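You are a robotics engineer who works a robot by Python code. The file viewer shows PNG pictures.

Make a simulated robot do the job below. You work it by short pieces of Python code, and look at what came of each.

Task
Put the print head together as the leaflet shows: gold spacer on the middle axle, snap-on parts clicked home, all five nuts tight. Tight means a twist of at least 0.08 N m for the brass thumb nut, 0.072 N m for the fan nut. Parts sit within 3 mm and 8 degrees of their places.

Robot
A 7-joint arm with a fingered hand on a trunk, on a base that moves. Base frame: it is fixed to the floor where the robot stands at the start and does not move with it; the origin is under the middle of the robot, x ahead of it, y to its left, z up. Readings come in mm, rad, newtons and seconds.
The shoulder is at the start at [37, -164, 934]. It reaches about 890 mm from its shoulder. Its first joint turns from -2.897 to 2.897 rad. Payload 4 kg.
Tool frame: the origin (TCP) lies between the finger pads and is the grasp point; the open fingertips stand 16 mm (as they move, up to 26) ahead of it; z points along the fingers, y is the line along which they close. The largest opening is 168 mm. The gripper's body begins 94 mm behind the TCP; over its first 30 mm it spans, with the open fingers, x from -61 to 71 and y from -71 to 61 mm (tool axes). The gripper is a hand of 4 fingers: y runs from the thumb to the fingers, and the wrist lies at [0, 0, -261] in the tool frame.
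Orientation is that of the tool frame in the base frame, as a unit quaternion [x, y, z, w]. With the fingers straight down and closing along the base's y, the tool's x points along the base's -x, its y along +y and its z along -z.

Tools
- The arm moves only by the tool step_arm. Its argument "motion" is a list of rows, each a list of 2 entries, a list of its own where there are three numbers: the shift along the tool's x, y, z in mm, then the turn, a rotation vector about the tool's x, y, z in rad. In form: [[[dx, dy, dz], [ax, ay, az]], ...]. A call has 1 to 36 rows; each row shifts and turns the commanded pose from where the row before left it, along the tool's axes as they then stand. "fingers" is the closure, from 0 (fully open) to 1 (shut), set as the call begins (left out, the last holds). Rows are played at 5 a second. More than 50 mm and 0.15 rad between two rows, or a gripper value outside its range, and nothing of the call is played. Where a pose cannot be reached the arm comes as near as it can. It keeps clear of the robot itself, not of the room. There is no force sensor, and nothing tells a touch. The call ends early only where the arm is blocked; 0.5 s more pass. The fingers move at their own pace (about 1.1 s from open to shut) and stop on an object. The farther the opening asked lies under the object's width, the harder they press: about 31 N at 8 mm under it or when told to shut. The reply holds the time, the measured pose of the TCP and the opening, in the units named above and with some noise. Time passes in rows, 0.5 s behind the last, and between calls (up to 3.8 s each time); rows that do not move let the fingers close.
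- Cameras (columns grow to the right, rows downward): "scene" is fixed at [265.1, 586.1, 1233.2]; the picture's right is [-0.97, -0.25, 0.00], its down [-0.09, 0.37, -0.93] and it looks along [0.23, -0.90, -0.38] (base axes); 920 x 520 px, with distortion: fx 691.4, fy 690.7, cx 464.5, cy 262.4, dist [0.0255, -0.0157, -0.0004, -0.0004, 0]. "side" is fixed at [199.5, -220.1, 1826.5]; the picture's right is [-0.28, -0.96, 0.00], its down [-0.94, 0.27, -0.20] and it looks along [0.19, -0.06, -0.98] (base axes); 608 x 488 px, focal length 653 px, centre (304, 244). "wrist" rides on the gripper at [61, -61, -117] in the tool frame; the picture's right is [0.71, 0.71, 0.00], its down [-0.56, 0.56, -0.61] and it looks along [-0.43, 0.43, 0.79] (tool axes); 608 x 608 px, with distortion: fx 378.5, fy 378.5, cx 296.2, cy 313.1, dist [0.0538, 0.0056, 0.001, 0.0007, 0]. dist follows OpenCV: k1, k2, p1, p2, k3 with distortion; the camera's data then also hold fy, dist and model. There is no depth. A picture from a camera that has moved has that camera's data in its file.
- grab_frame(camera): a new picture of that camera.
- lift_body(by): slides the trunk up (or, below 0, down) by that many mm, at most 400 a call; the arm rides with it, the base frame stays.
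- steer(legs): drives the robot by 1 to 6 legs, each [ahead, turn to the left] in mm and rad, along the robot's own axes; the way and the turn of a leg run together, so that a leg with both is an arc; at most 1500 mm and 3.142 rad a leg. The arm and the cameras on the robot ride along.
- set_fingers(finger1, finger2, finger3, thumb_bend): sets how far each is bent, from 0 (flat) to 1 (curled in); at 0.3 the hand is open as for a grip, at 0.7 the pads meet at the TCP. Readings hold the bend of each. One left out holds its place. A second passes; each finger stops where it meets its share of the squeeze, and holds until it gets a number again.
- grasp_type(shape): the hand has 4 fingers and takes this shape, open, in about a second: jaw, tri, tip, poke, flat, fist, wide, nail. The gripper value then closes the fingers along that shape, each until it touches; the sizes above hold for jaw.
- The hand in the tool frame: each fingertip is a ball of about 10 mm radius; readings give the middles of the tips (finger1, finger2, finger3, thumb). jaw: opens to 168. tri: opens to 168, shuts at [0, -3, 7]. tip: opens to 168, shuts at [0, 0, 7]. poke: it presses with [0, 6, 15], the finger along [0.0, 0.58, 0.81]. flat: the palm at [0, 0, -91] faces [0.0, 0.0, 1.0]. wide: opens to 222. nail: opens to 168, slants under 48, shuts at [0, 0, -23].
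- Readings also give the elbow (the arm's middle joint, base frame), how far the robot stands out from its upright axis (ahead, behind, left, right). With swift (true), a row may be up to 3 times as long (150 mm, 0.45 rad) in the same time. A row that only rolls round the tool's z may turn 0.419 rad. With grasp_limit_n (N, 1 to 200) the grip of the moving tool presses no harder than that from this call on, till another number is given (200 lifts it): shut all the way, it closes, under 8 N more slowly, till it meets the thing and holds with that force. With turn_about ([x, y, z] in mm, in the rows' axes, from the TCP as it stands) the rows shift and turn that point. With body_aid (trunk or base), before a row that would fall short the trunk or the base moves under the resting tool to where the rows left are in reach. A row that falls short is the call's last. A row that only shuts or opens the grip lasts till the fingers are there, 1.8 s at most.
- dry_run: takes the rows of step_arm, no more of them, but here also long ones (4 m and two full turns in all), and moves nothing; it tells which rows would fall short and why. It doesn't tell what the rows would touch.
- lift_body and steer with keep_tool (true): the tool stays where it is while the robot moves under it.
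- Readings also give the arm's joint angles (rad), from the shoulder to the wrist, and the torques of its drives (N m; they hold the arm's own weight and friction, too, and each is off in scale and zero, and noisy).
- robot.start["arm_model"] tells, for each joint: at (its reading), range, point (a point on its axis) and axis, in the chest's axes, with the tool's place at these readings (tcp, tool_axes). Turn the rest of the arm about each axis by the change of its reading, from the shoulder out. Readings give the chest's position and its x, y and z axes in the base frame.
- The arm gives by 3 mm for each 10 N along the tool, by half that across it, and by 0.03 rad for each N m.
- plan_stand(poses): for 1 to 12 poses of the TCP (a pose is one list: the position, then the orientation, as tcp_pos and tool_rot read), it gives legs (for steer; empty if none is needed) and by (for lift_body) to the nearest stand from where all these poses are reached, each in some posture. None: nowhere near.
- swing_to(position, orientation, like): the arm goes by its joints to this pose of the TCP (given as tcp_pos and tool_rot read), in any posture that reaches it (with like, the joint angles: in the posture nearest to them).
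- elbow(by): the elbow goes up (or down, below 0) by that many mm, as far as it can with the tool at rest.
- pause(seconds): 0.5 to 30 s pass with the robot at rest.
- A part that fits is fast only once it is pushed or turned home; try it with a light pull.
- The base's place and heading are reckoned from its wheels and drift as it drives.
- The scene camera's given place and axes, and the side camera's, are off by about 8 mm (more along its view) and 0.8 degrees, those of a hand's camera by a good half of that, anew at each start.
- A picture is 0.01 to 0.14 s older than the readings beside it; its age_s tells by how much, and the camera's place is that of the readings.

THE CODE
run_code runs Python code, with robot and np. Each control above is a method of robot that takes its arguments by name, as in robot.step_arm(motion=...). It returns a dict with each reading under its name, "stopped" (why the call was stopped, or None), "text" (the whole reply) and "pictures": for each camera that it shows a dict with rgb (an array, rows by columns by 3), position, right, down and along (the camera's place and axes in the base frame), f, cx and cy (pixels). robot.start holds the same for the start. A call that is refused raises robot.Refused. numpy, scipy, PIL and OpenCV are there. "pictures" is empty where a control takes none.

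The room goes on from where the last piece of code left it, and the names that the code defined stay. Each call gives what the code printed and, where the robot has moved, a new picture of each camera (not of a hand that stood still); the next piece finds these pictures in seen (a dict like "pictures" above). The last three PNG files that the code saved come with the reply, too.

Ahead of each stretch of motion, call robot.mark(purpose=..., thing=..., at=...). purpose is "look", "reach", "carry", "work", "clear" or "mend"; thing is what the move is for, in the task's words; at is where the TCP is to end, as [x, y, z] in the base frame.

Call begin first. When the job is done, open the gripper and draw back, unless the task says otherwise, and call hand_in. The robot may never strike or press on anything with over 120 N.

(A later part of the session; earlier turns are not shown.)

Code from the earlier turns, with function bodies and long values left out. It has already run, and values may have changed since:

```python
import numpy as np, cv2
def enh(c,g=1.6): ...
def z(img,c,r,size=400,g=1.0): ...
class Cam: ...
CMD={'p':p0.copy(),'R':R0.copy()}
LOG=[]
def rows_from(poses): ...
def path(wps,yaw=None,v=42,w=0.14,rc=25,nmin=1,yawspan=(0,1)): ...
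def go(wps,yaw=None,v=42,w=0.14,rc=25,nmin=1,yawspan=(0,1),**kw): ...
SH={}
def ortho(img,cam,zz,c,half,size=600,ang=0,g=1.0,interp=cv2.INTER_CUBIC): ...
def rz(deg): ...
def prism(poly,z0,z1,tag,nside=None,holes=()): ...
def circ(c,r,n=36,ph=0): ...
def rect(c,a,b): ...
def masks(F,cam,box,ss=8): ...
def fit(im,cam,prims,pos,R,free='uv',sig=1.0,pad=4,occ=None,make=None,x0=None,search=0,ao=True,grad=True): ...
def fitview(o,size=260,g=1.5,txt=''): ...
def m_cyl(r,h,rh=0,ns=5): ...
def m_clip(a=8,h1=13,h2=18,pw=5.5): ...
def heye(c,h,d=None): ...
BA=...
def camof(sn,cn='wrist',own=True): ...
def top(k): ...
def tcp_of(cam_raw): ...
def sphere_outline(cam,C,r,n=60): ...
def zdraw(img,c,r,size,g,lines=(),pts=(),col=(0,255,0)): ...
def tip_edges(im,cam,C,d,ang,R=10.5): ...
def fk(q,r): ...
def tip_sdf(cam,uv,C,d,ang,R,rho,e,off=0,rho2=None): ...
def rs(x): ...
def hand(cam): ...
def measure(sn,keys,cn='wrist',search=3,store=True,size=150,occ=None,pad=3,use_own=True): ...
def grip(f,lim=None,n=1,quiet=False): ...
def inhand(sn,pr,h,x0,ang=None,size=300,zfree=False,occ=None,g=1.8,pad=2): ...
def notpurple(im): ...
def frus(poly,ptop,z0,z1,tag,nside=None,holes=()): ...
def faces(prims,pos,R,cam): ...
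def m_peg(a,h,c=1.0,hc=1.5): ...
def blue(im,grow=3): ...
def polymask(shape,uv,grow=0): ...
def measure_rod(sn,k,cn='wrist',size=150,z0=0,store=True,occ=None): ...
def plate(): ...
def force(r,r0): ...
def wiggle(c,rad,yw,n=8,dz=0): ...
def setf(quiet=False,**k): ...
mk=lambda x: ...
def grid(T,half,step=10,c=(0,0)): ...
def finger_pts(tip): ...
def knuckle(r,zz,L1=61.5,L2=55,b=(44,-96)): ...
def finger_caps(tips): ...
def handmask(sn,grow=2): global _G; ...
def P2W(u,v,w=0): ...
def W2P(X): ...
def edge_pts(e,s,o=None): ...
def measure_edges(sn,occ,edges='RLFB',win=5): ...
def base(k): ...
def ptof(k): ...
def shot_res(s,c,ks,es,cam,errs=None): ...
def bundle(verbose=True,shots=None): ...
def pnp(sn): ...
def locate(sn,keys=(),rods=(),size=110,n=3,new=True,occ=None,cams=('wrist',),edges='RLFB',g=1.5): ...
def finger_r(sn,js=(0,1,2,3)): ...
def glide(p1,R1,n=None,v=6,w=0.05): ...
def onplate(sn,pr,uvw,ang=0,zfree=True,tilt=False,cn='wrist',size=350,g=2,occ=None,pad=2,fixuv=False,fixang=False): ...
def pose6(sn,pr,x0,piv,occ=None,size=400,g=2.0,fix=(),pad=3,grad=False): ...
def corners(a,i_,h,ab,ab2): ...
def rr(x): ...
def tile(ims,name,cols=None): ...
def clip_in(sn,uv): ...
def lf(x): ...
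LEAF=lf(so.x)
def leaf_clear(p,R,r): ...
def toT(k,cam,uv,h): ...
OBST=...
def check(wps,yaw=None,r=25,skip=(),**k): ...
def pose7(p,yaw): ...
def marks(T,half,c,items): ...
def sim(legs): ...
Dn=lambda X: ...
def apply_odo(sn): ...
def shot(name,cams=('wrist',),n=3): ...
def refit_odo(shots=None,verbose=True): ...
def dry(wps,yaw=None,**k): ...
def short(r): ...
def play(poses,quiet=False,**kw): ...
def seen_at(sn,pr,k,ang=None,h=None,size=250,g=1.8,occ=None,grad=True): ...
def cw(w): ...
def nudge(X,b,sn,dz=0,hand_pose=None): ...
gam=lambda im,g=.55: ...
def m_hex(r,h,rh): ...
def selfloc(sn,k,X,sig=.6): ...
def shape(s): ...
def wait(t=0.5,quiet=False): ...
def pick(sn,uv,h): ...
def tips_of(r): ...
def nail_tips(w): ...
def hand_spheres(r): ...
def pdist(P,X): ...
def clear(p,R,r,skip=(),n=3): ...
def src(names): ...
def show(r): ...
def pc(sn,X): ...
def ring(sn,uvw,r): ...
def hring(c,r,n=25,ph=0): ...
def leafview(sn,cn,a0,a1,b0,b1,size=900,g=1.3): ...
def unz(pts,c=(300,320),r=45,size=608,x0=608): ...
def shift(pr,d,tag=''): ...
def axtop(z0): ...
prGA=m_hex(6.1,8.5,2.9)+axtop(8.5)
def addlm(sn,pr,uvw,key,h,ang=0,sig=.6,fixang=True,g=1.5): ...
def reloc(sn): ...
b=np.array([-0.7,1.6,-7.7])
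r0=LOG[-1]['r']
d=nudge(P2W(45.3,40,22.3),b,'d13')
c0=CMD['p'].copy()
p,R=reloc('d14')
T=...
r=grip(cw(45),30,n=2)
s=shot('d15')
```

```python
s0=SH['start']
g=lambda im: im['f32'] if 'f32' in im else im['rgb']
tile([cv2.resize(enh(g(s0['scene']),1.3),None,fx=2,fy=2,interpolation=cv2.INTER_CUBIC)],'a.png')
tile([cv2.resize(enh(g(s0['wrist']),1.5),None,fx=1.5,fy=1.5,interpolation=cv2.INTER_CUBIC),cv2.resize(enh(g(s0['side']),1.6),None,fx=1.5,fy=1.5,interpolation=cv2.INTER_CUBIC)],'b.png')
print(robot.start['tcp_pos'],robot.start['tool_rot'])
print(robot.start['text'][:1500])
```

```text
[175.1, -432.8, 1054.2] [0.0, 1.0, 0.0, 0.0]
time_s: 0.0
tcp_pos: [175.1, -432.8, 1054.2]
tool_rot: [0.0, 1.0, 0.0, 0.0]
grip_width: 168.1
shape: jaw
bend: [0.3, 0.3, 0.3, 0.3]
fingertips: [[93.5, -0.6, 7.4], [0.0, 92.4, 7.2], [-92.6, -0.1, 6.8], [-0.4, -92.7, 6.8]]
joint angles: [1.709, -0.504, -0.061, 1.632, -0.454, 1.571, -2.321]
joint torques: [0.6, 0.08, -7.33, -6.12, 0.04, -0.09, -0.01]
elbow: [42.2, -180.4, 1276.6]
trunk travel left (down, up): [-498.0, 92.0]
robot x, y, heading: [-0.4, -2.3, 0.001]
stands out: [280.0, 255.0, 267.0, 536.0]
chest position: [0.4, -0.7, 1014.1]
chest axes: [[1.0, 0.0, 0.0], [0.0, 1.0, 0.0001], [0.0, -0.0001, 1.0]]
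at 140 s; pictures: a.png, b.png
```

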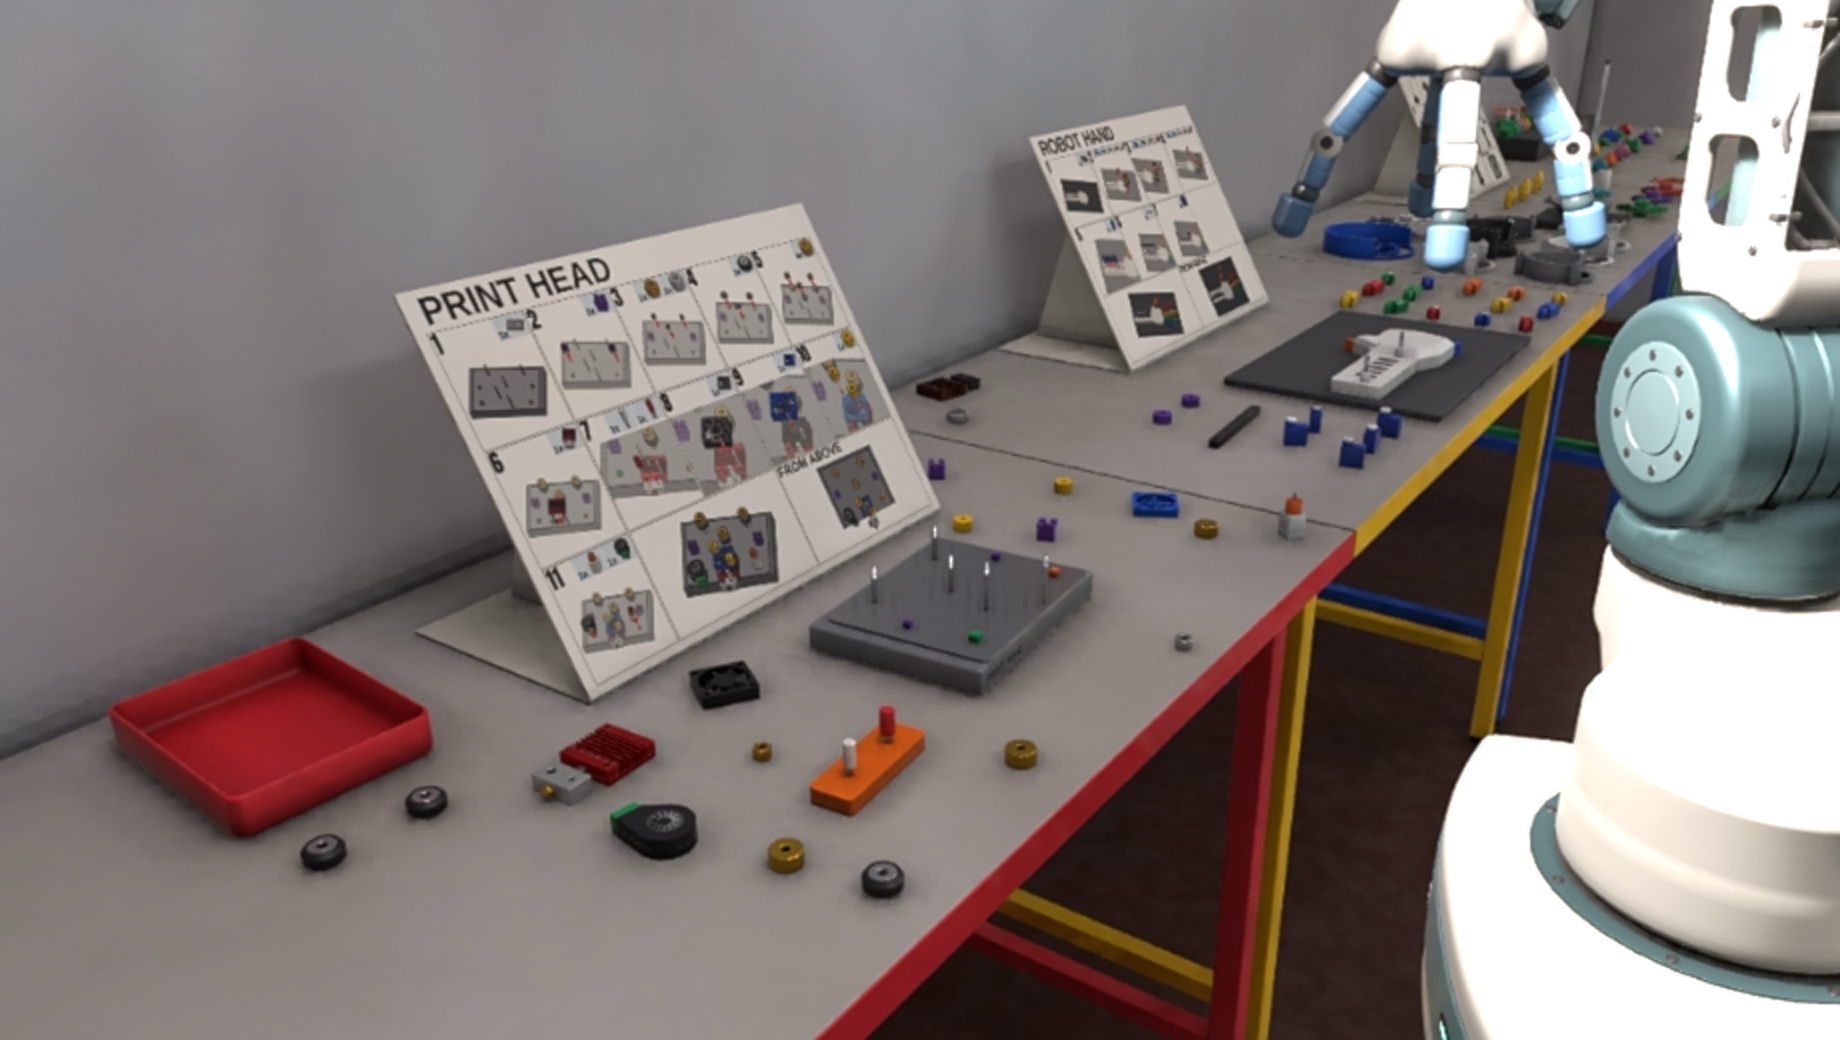

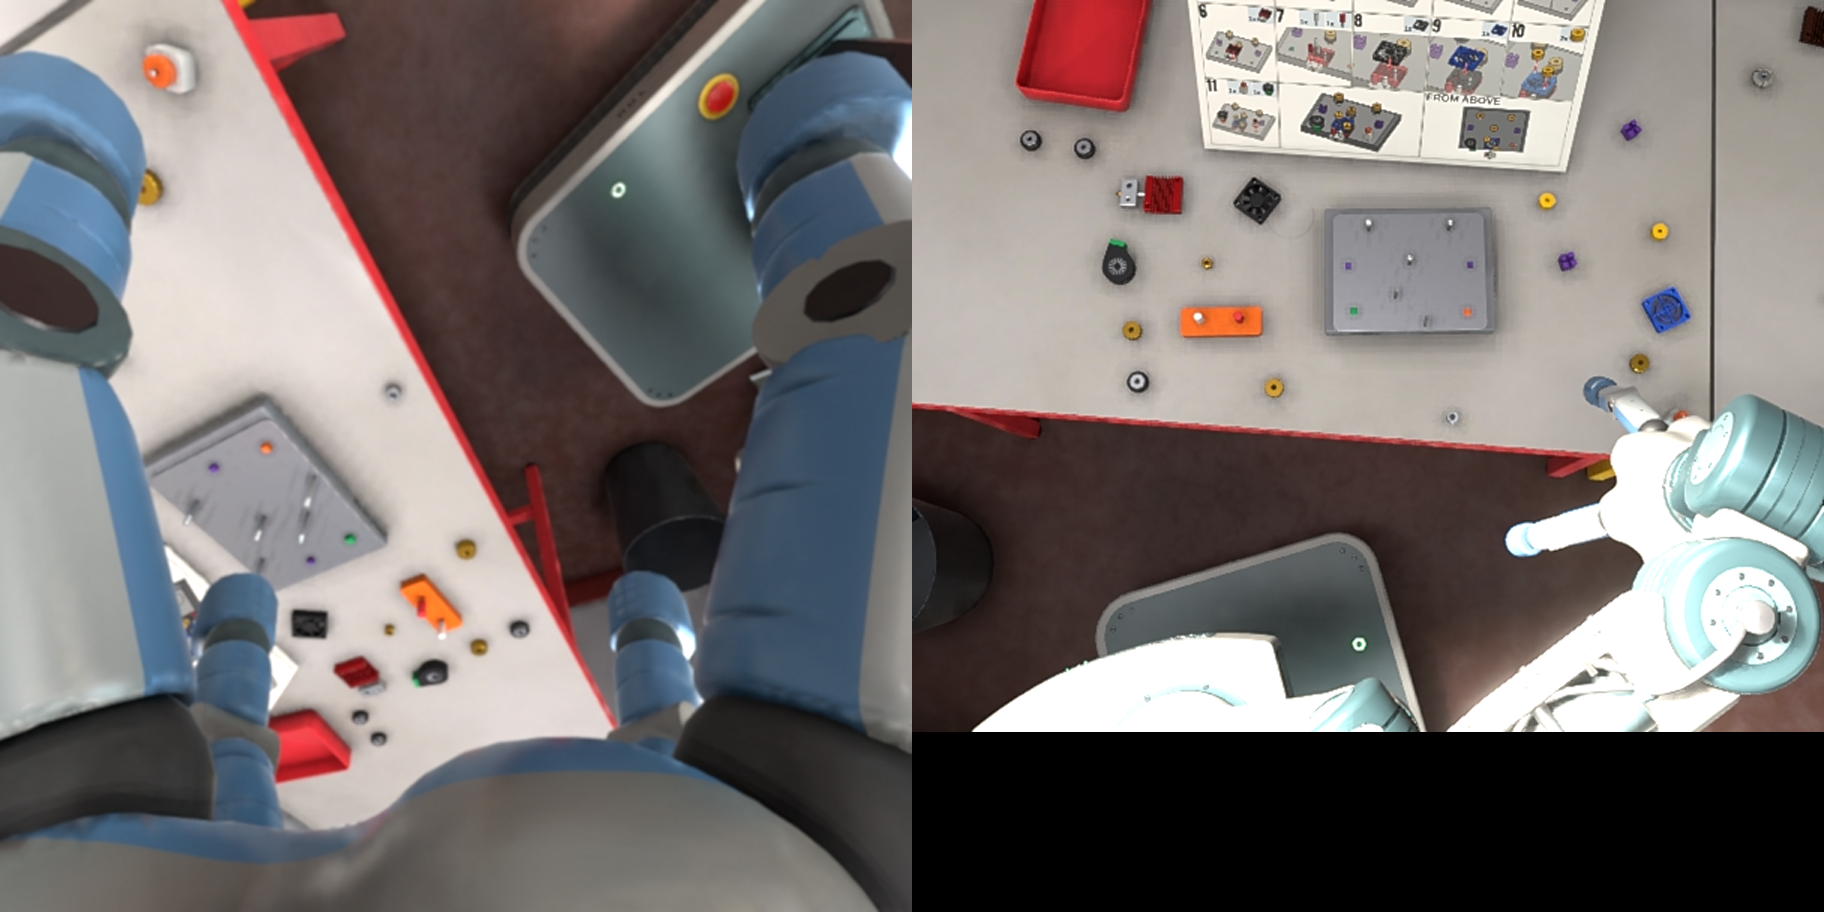

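```python
def mosaic(shots,u0=-900,u1=800,v0=-260,v1=520,res=1.0,fixed=True):
    U,Vv=np.meshgrid(np.arange(u0,u1,res),np.arange(v1,v0,-res)); o=P2W(0,0,0); eu=P2W(1,0,0)-o; ev=P2W(0,1,0)-o
    X=o+U[...,None]*eu+Vv[...,None]*ev; X[...,2]=BA['zt']+4
    best=np.full(U.shape,1e9); out=np.zeros(U.shape+(3,),np.float32)
    e=LEAF[1]-LEAF[0]; u=LEAF[3]-LEAF[0]; n=np.cross(e,u)
    for sn,cn in shots:
        cam=camof(sn,cn); im=SH[sn][cn]; img=im['f32'] if 'f32' in im else im['rgb'].astype(np.float32); H,W=img.shape[:2]
        D=X-cam.t; zc=D@cam.R[:,2]; dist=np.linalg.norm(D,axis=-1); uv=cam.proj(X).astype(np.float32)
        ok=(zc>0.5*dist)&(uv[...,0]>1)&(uv[...,0]<W-2)&(uv[...,1]>1)&(uv[...,1]<H-2)
        if cn=='wrist':
            hm=handmask(sn,10).copy(); hm[490:]=True
            ok&=~(cv2.remap(hm.astype(np.uint8),uv[...,0],uv[...,1],cv2.INTER_NEAREST)>0)
        t=((LEAF[0]-cam.t)@n)/(D@n); Q=cam.t+t[...,None]*D-LEAF[0]; a=Q@e/(e@e); bb=Q@u/(u@u)
        ok&=~((t>0)&(t<1)&(a>0)&(a<1)&(bb>0)&(bb<1))
        sc=dist/im['f']/np.sqrt(np.abs(D[...,2])/dist); sel=ok&(sc<best)
        w=cv2.remap(img,uv[...,0],uv[...,1],cv2.INTER_LINEAR)
        if sel.sum()==0: continue
        gain=140/np.percentile(w[ok].mean(-1),70); out[sel]=w[sel]*gain; best[sel]=sc[sel]
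    return np.clip(out,0,255).astype(np.uint8),best
ws=[(k,'wrist') for k in SH if 'log' in SH[k]]
M,bs=mosaic(ws[::1]+[('start','side'),('start','scene')],res=1.0)
tile([M],'a.png')
```

```text
code113:8: RuntimeWarning: overflow encountered in cast
  D=X-cam.t; zc=D@cam.R[:,2]; dist=np.linalg.norm(D,axis=-1); uv=cam.proj(X).astype(np.float32)
at 140 s; pictures: a.png
```

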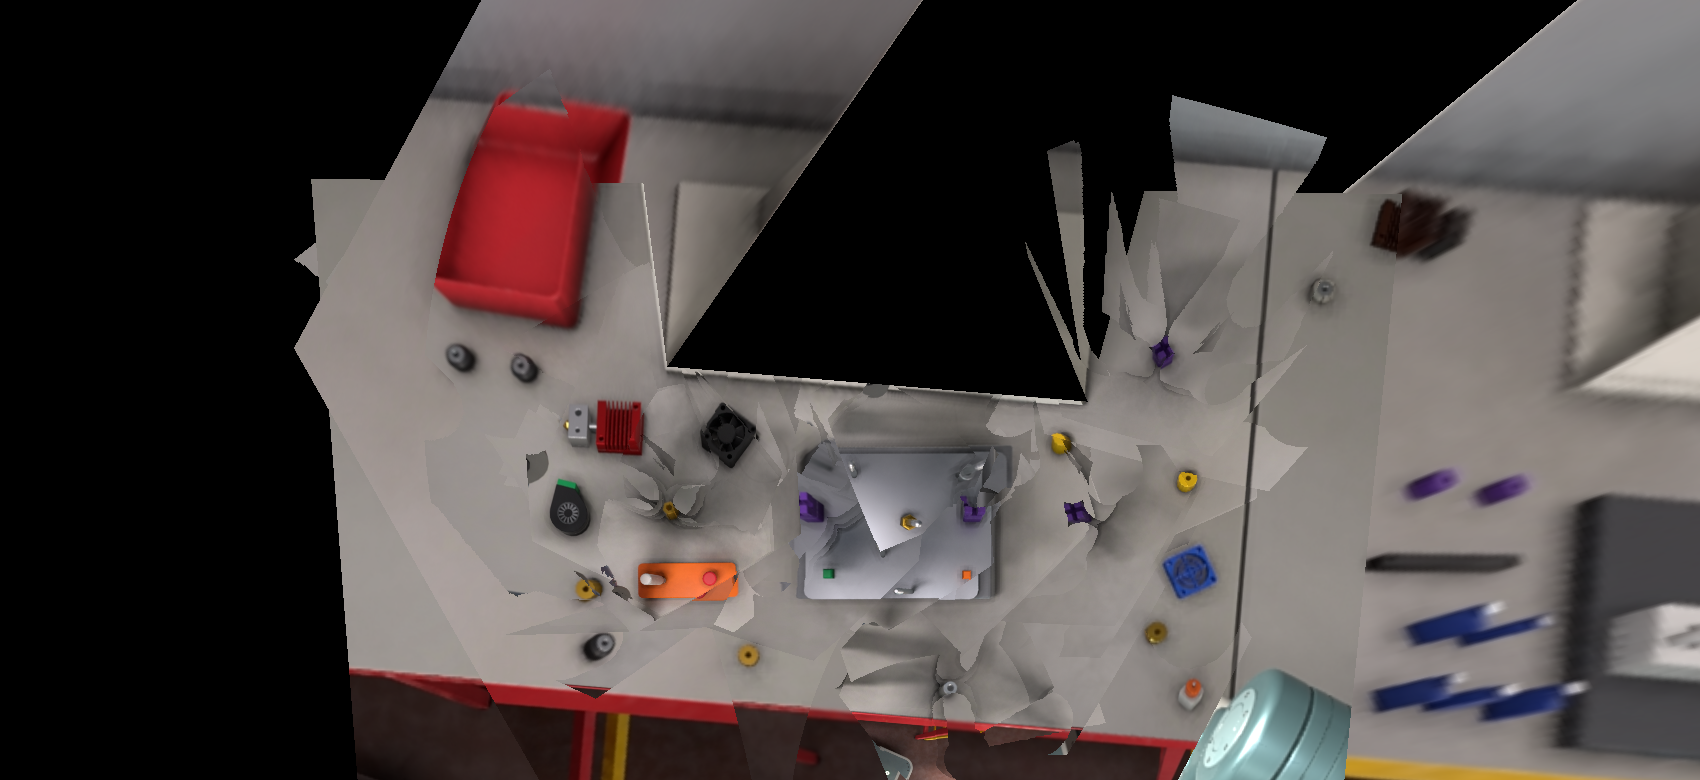

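```python
T=[]
Xw=P2W(215,240,-22)
for k in SH:
    c=camof(k); uv=c.proj(Xw)
    if (Xw-c.t)@c.R[:,2]>0 and 0<uv[0]<608 and 0<uv[1]<608: print(k,uv.round(),np.linalg.norm(Xw-c.t).round(),W2P(c.t).round())
for k in ('a1','a2','a3'):
    T.append(enh(SH[k]['wrist']['rgb'],1.3))
tile(T,'a.png')
tile([ortho(SH['start']['wrist'],camof('start'),BA['zt'],P2W(-600,50)[:2],350,800,ang=-15.7,g=1.2)],'b.png')
```

```text
b1 [208. 387.] 348.0 [241. -28. 198.]
b2 [205. 386.] 348.0 [241. -28. 198.]
b3 [425. 325.] 275.0 [260.  53. 175.]
b4 [419. 378.] 207.0 [239.  82. 110.]
b5 [418. 379.] 207.0 [238.  82. 110.]
c6 [ 20. 543.] 603.0 [-267.  -70.  167.]
d11 [434. 487.] 380.0 [-37.   8. 144.]
d12 [439. 493.] 380.0 [-36.   5. 139.]
d13 [440. 497.] 377.0 [-35.   6. 135.]
d14 [440. 503.] 375.0 [-37.   7. 130.]
d15 [439. 500.] 375.0 [-36.   7. 131.]
at 140 s; pictures: a.png, b.png
```

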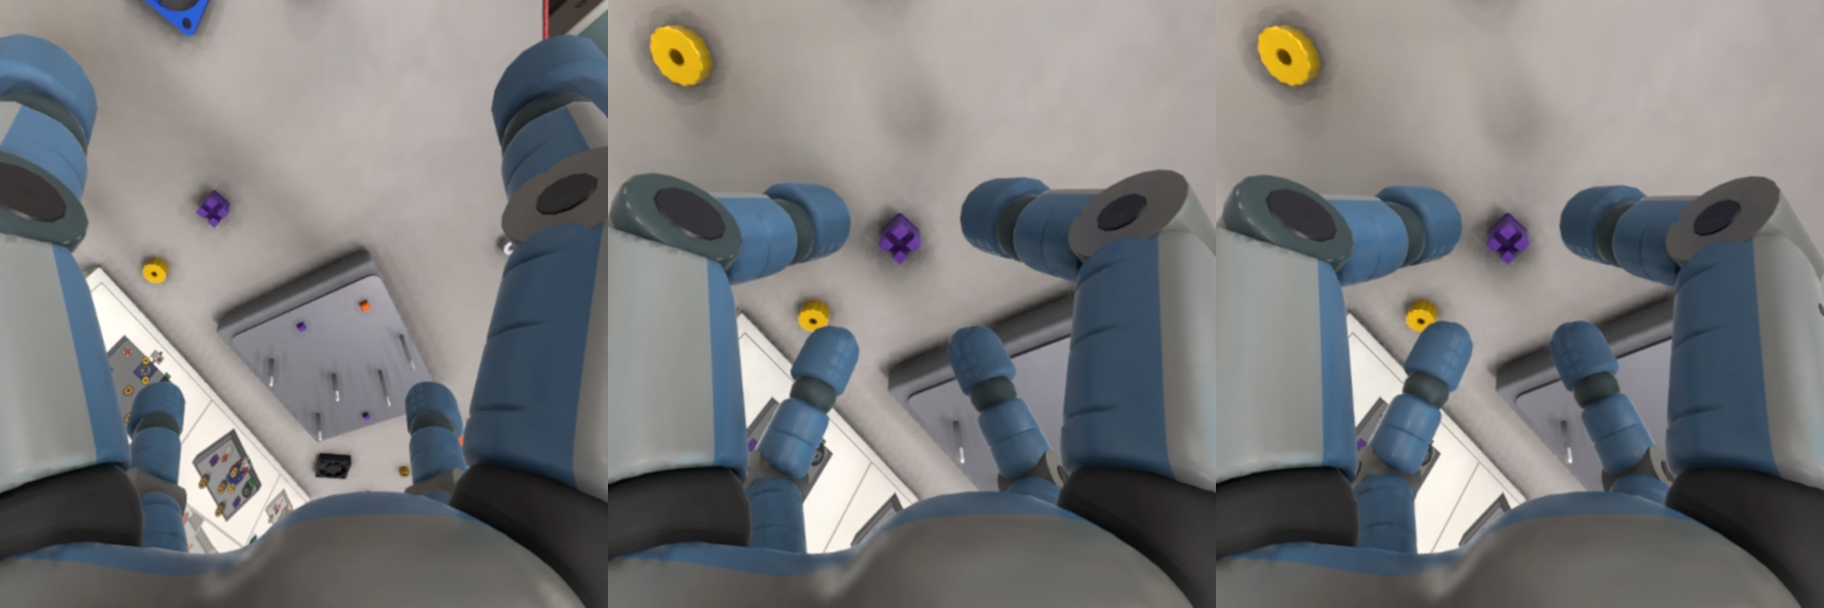

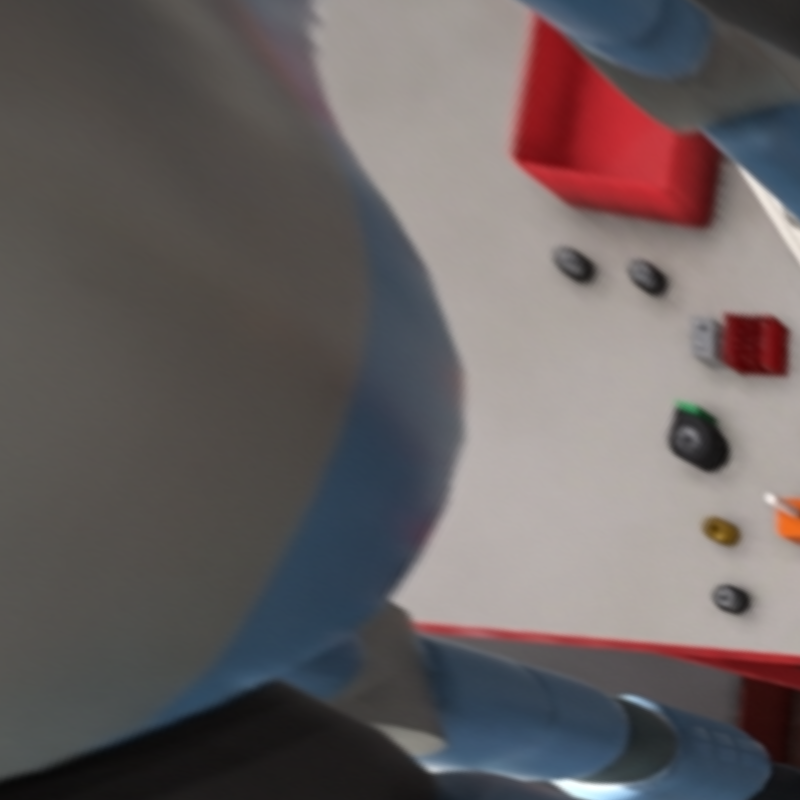

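```python
tile([cv2.resize(enh(SH[k]['wrist']['f32'],1.4)[200:560,100:520],None,fx=1.5,fy=1.5,interpolation=cv2.INTER_CUBIC) for k in ('b1','b3','b4')],'a.png')
tile([ortho(SH[k]['wrist'],camof(k),BA['zt'],P2W(210,250)[:2],170,620,ang=-15.7,g=1.4) for k in ('b1','b3','b4')],'b.png')
```

```text
at 140 s; pictures: a.png, b.png
```

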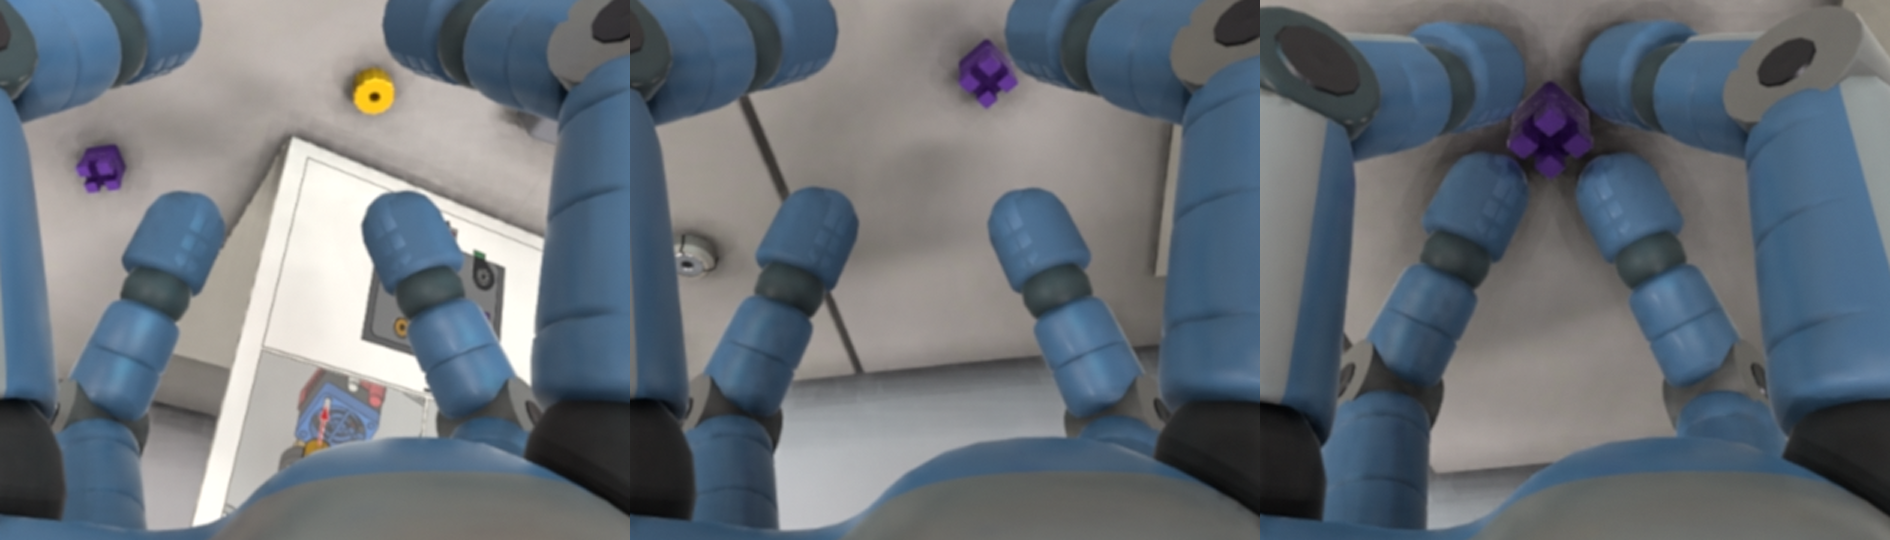

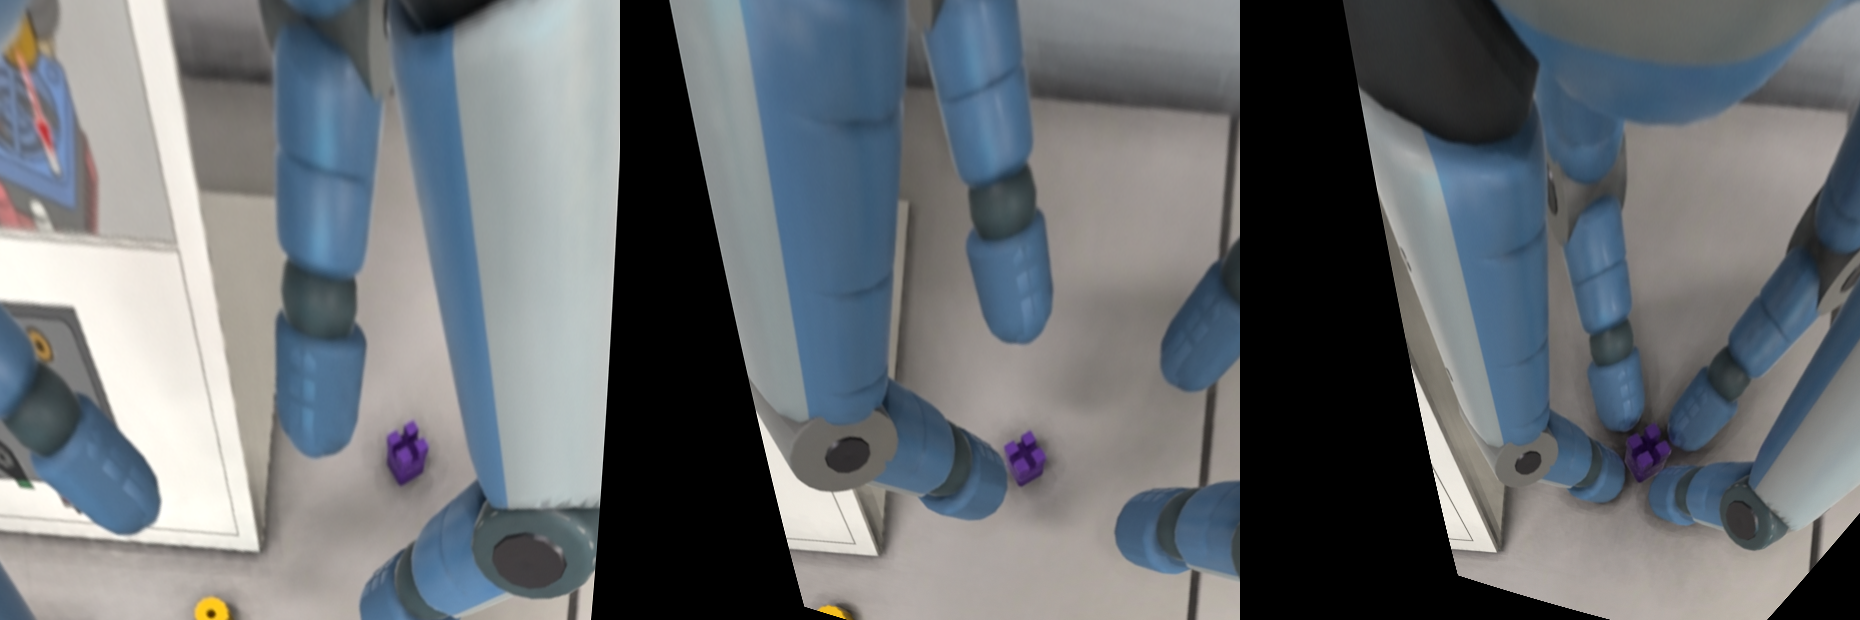

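```python
OBST['spR']=OBST.get('axR')
OBST.pop('spR')
tgt=np.array([560,60,960.])
wps=[[CMD['p'][0]-6,CMD['p'][1],870],[490,-250,930],tgt]
print(check(wps,20,nail_tips(45),yawspan=(.12,1)),check(wps,20,94,yawspan=(.12,1)),dry(wps,20,yawspan=(.12,1),w=.148))
```

```text
[(17.2, 'axM'), (19.7, 'axR'), (21.6, 'st1'), (50.3, 'axL')] [(1.5, 'plate'), (4.5, 'jig'), (5.4, 'leaflet'), (5.7, 'st2')] every row is in reach
at 140 s; pictures: scene, wrist, side
```

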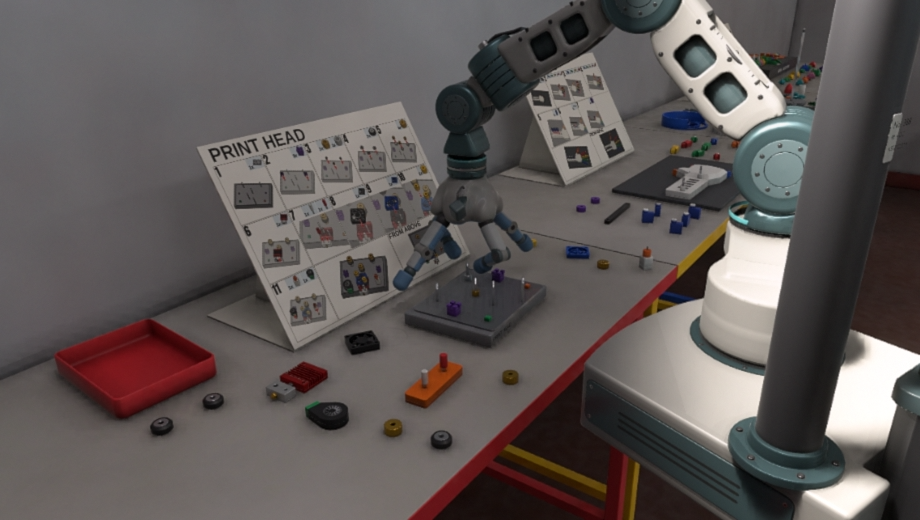

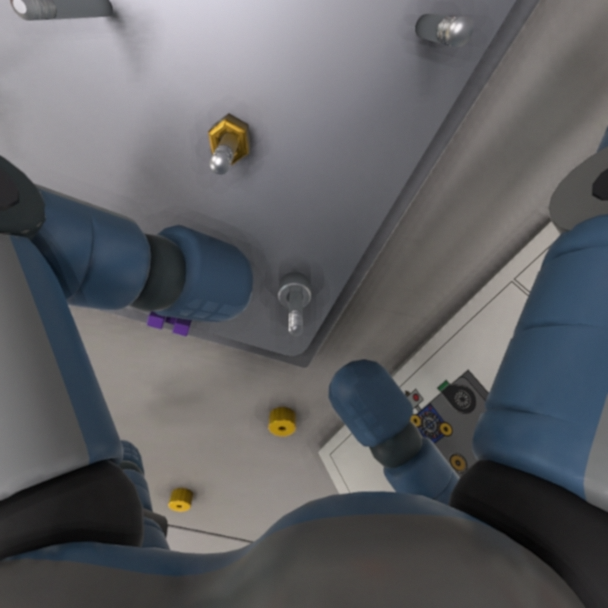

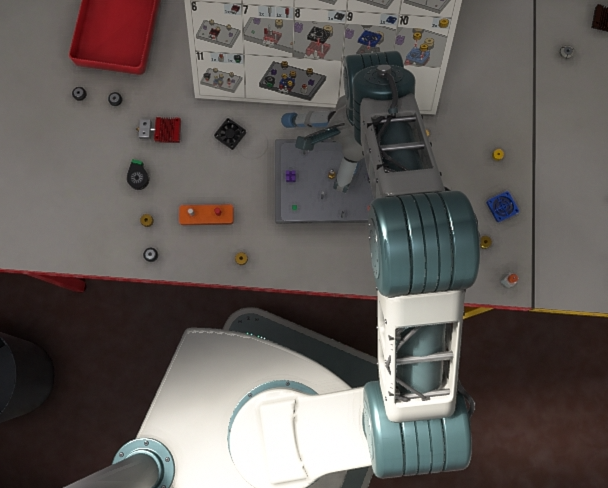

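```python
r=go([[CMD['p'][0]-6,CMD['p'][1],862]],v=30)
robot.mark(purpose='look',thing='grey spacer',at=[560,60,960])
r=go([[490,-280,930],tgt],20,w=.148,fingers=0.0)
s=shot('e1',('wrist',),6)
tile([cv2.resize(enh(s['wrist']['f32'],1.4),None,fx=1.5,fy=1.5,interpolation=cv2.INTER_CUBIC),ortho(s['wrist'],camof('e1'),BA['zt'],P2W(-600,100)[:2],400,912,ang=-15.7,g=1.4)],'a.png')
```

```text
t 141.5 stopped None tcp [ 514.3 -406.3  861.7] d [ 1.2 -1.4 -0.3] w 44.6 bend [0.05, 0.65, 0.05, 0.45] 
   tips [[123.8, -0.2, -11.7], [0.4, 31.7, -23.4], [-123.8, -0.1, -12.8], [-0.1, -32.1, -22.8]] tq [0.25, 0.38, -13.09, -6.0, 0.07, -0.06, -0.01]
t 145.9 stopped None tcp [562.7  58.6 956.5] d [ 2.7 -1.4 -3.5] w 167.4 bend [0.05, 0.3, 0.05, 0.29] 
   tips [[123.8, -0.2, -11.7], [-0.5, 93.1, 6.7], [-123.8, -0.1, -12.8], [-0.5, -94.0, 5.5]] tq [0.34, 0.18, -14.38, -6.34, 0.13, -0.12, -0.03]
at 146 s; pictures: scene, wrist, side, a.png
```

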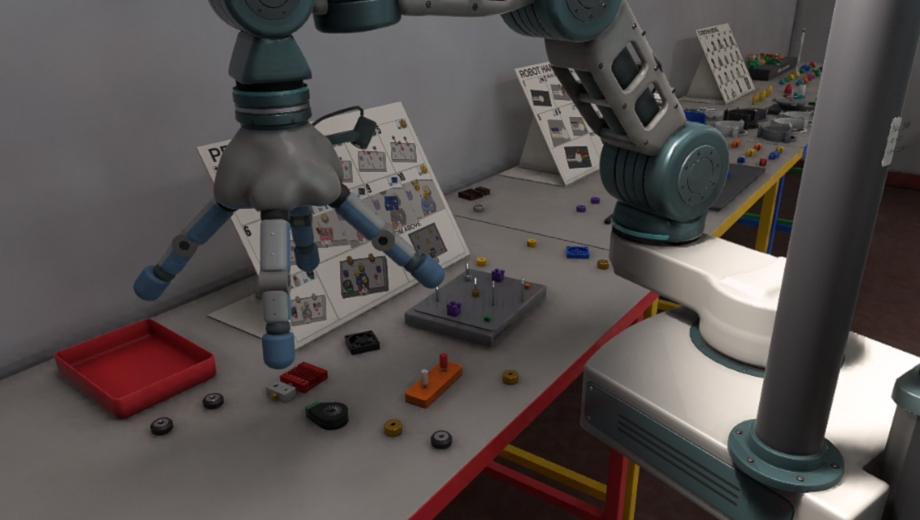

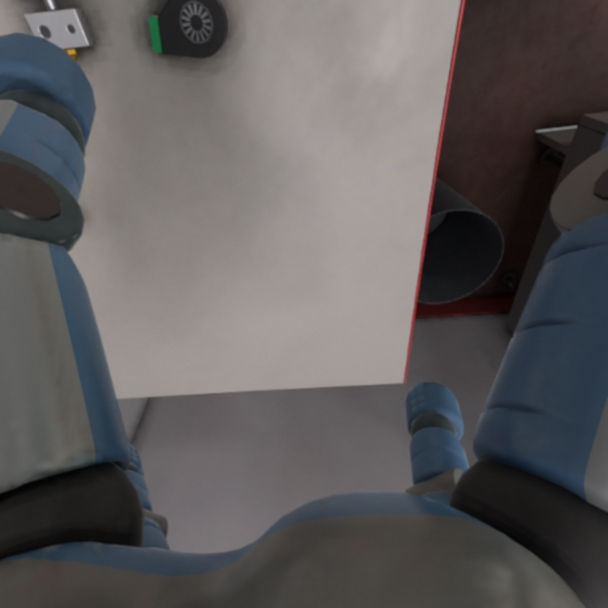

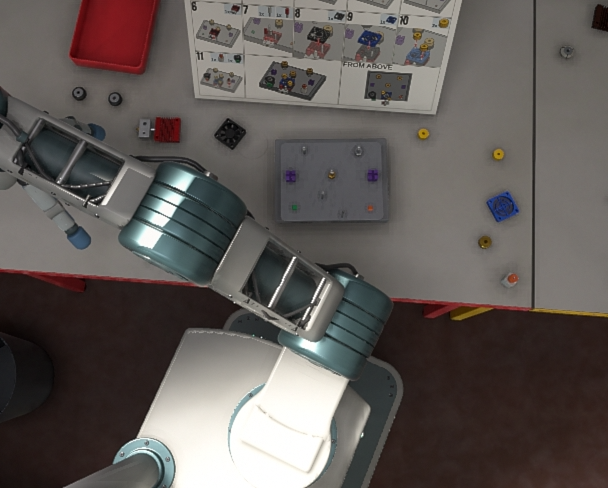

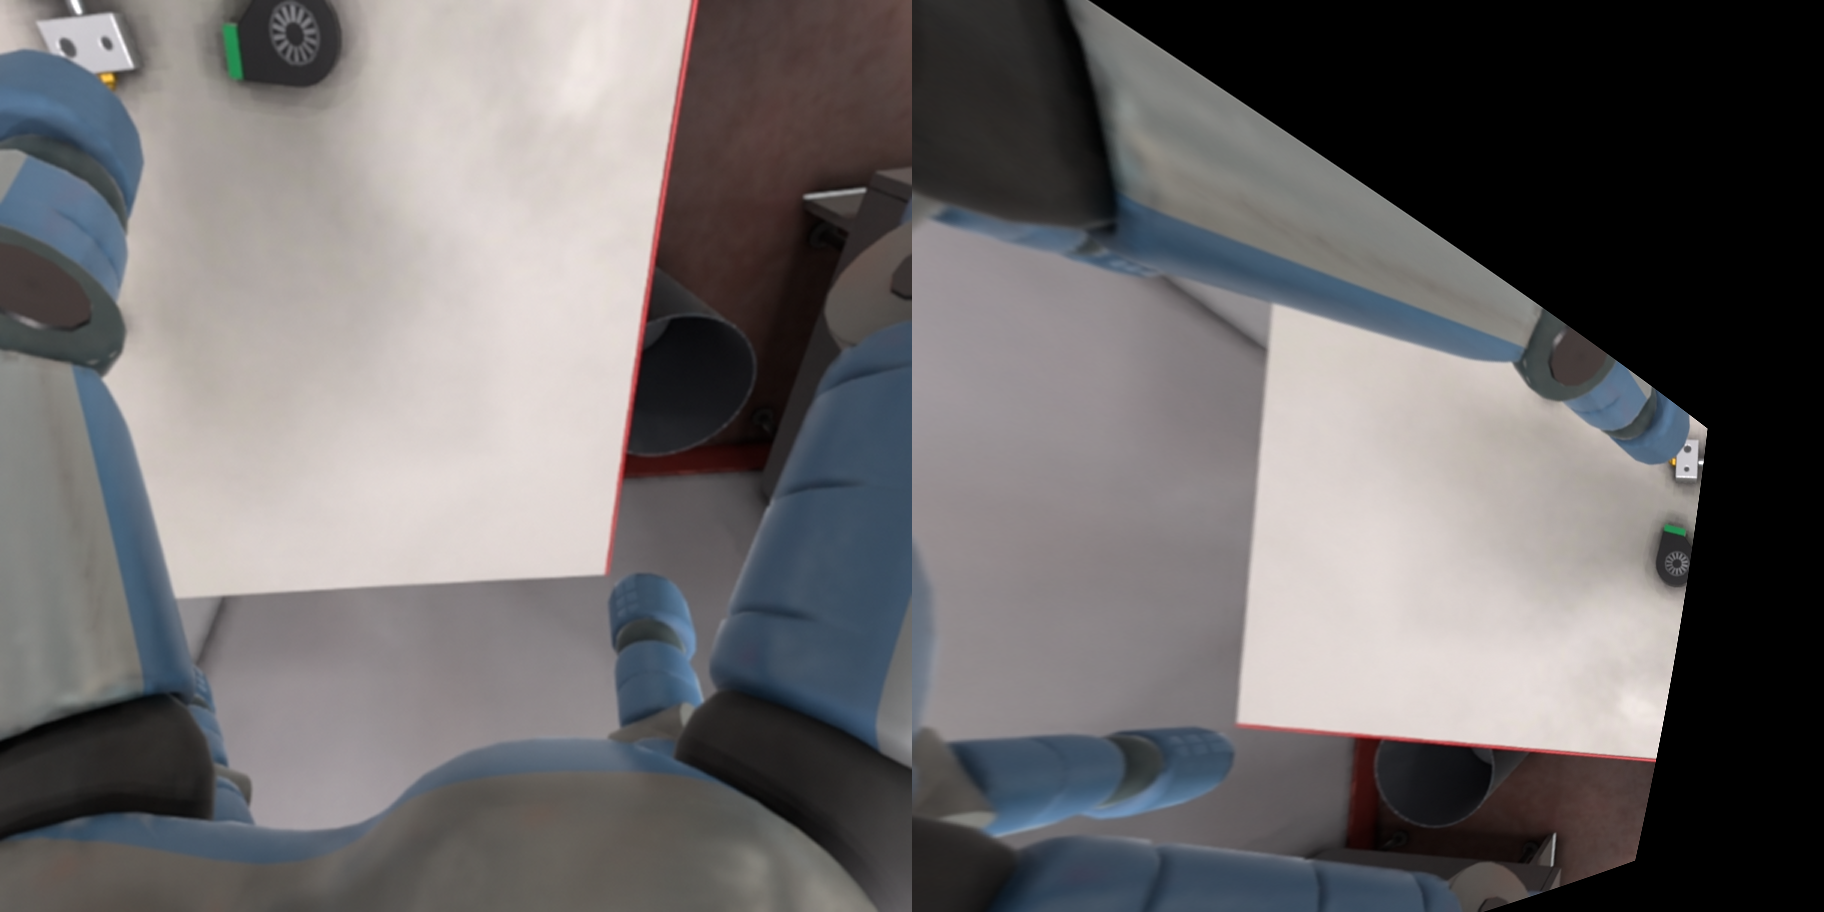

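```python
s=shot('e2',('wrist','side','scene'),16)
def hpv(im,k=6,gain=9):
    f=np.log(im['f32'].mean(-1)+6); h=cv2.GaussianBlur(f,(0,0),.6)-cv2.GaussianBlur(f,(0,0),k)
    return np.repeat(np.clip(128+h*gain*100,0,255).astype(np.uint8)[...,None],3,-1)
tile([cv2.resize(hpv(s['side']),None,fx=3,fy=3,interpolation=cv2.INTER_CUBIC)],'a.png')
tile([cv2.resize(np.clip(255*(s['scene']['f32']/255)**.6,0,255).astype(np.uint8)[130:330,420:820],None,fx=4.6,fy=4.6,interpolation=cv2.INTER_CUBIC)],'b.png')
```

```text
at 146 s; pictures: a.png, b.png
```

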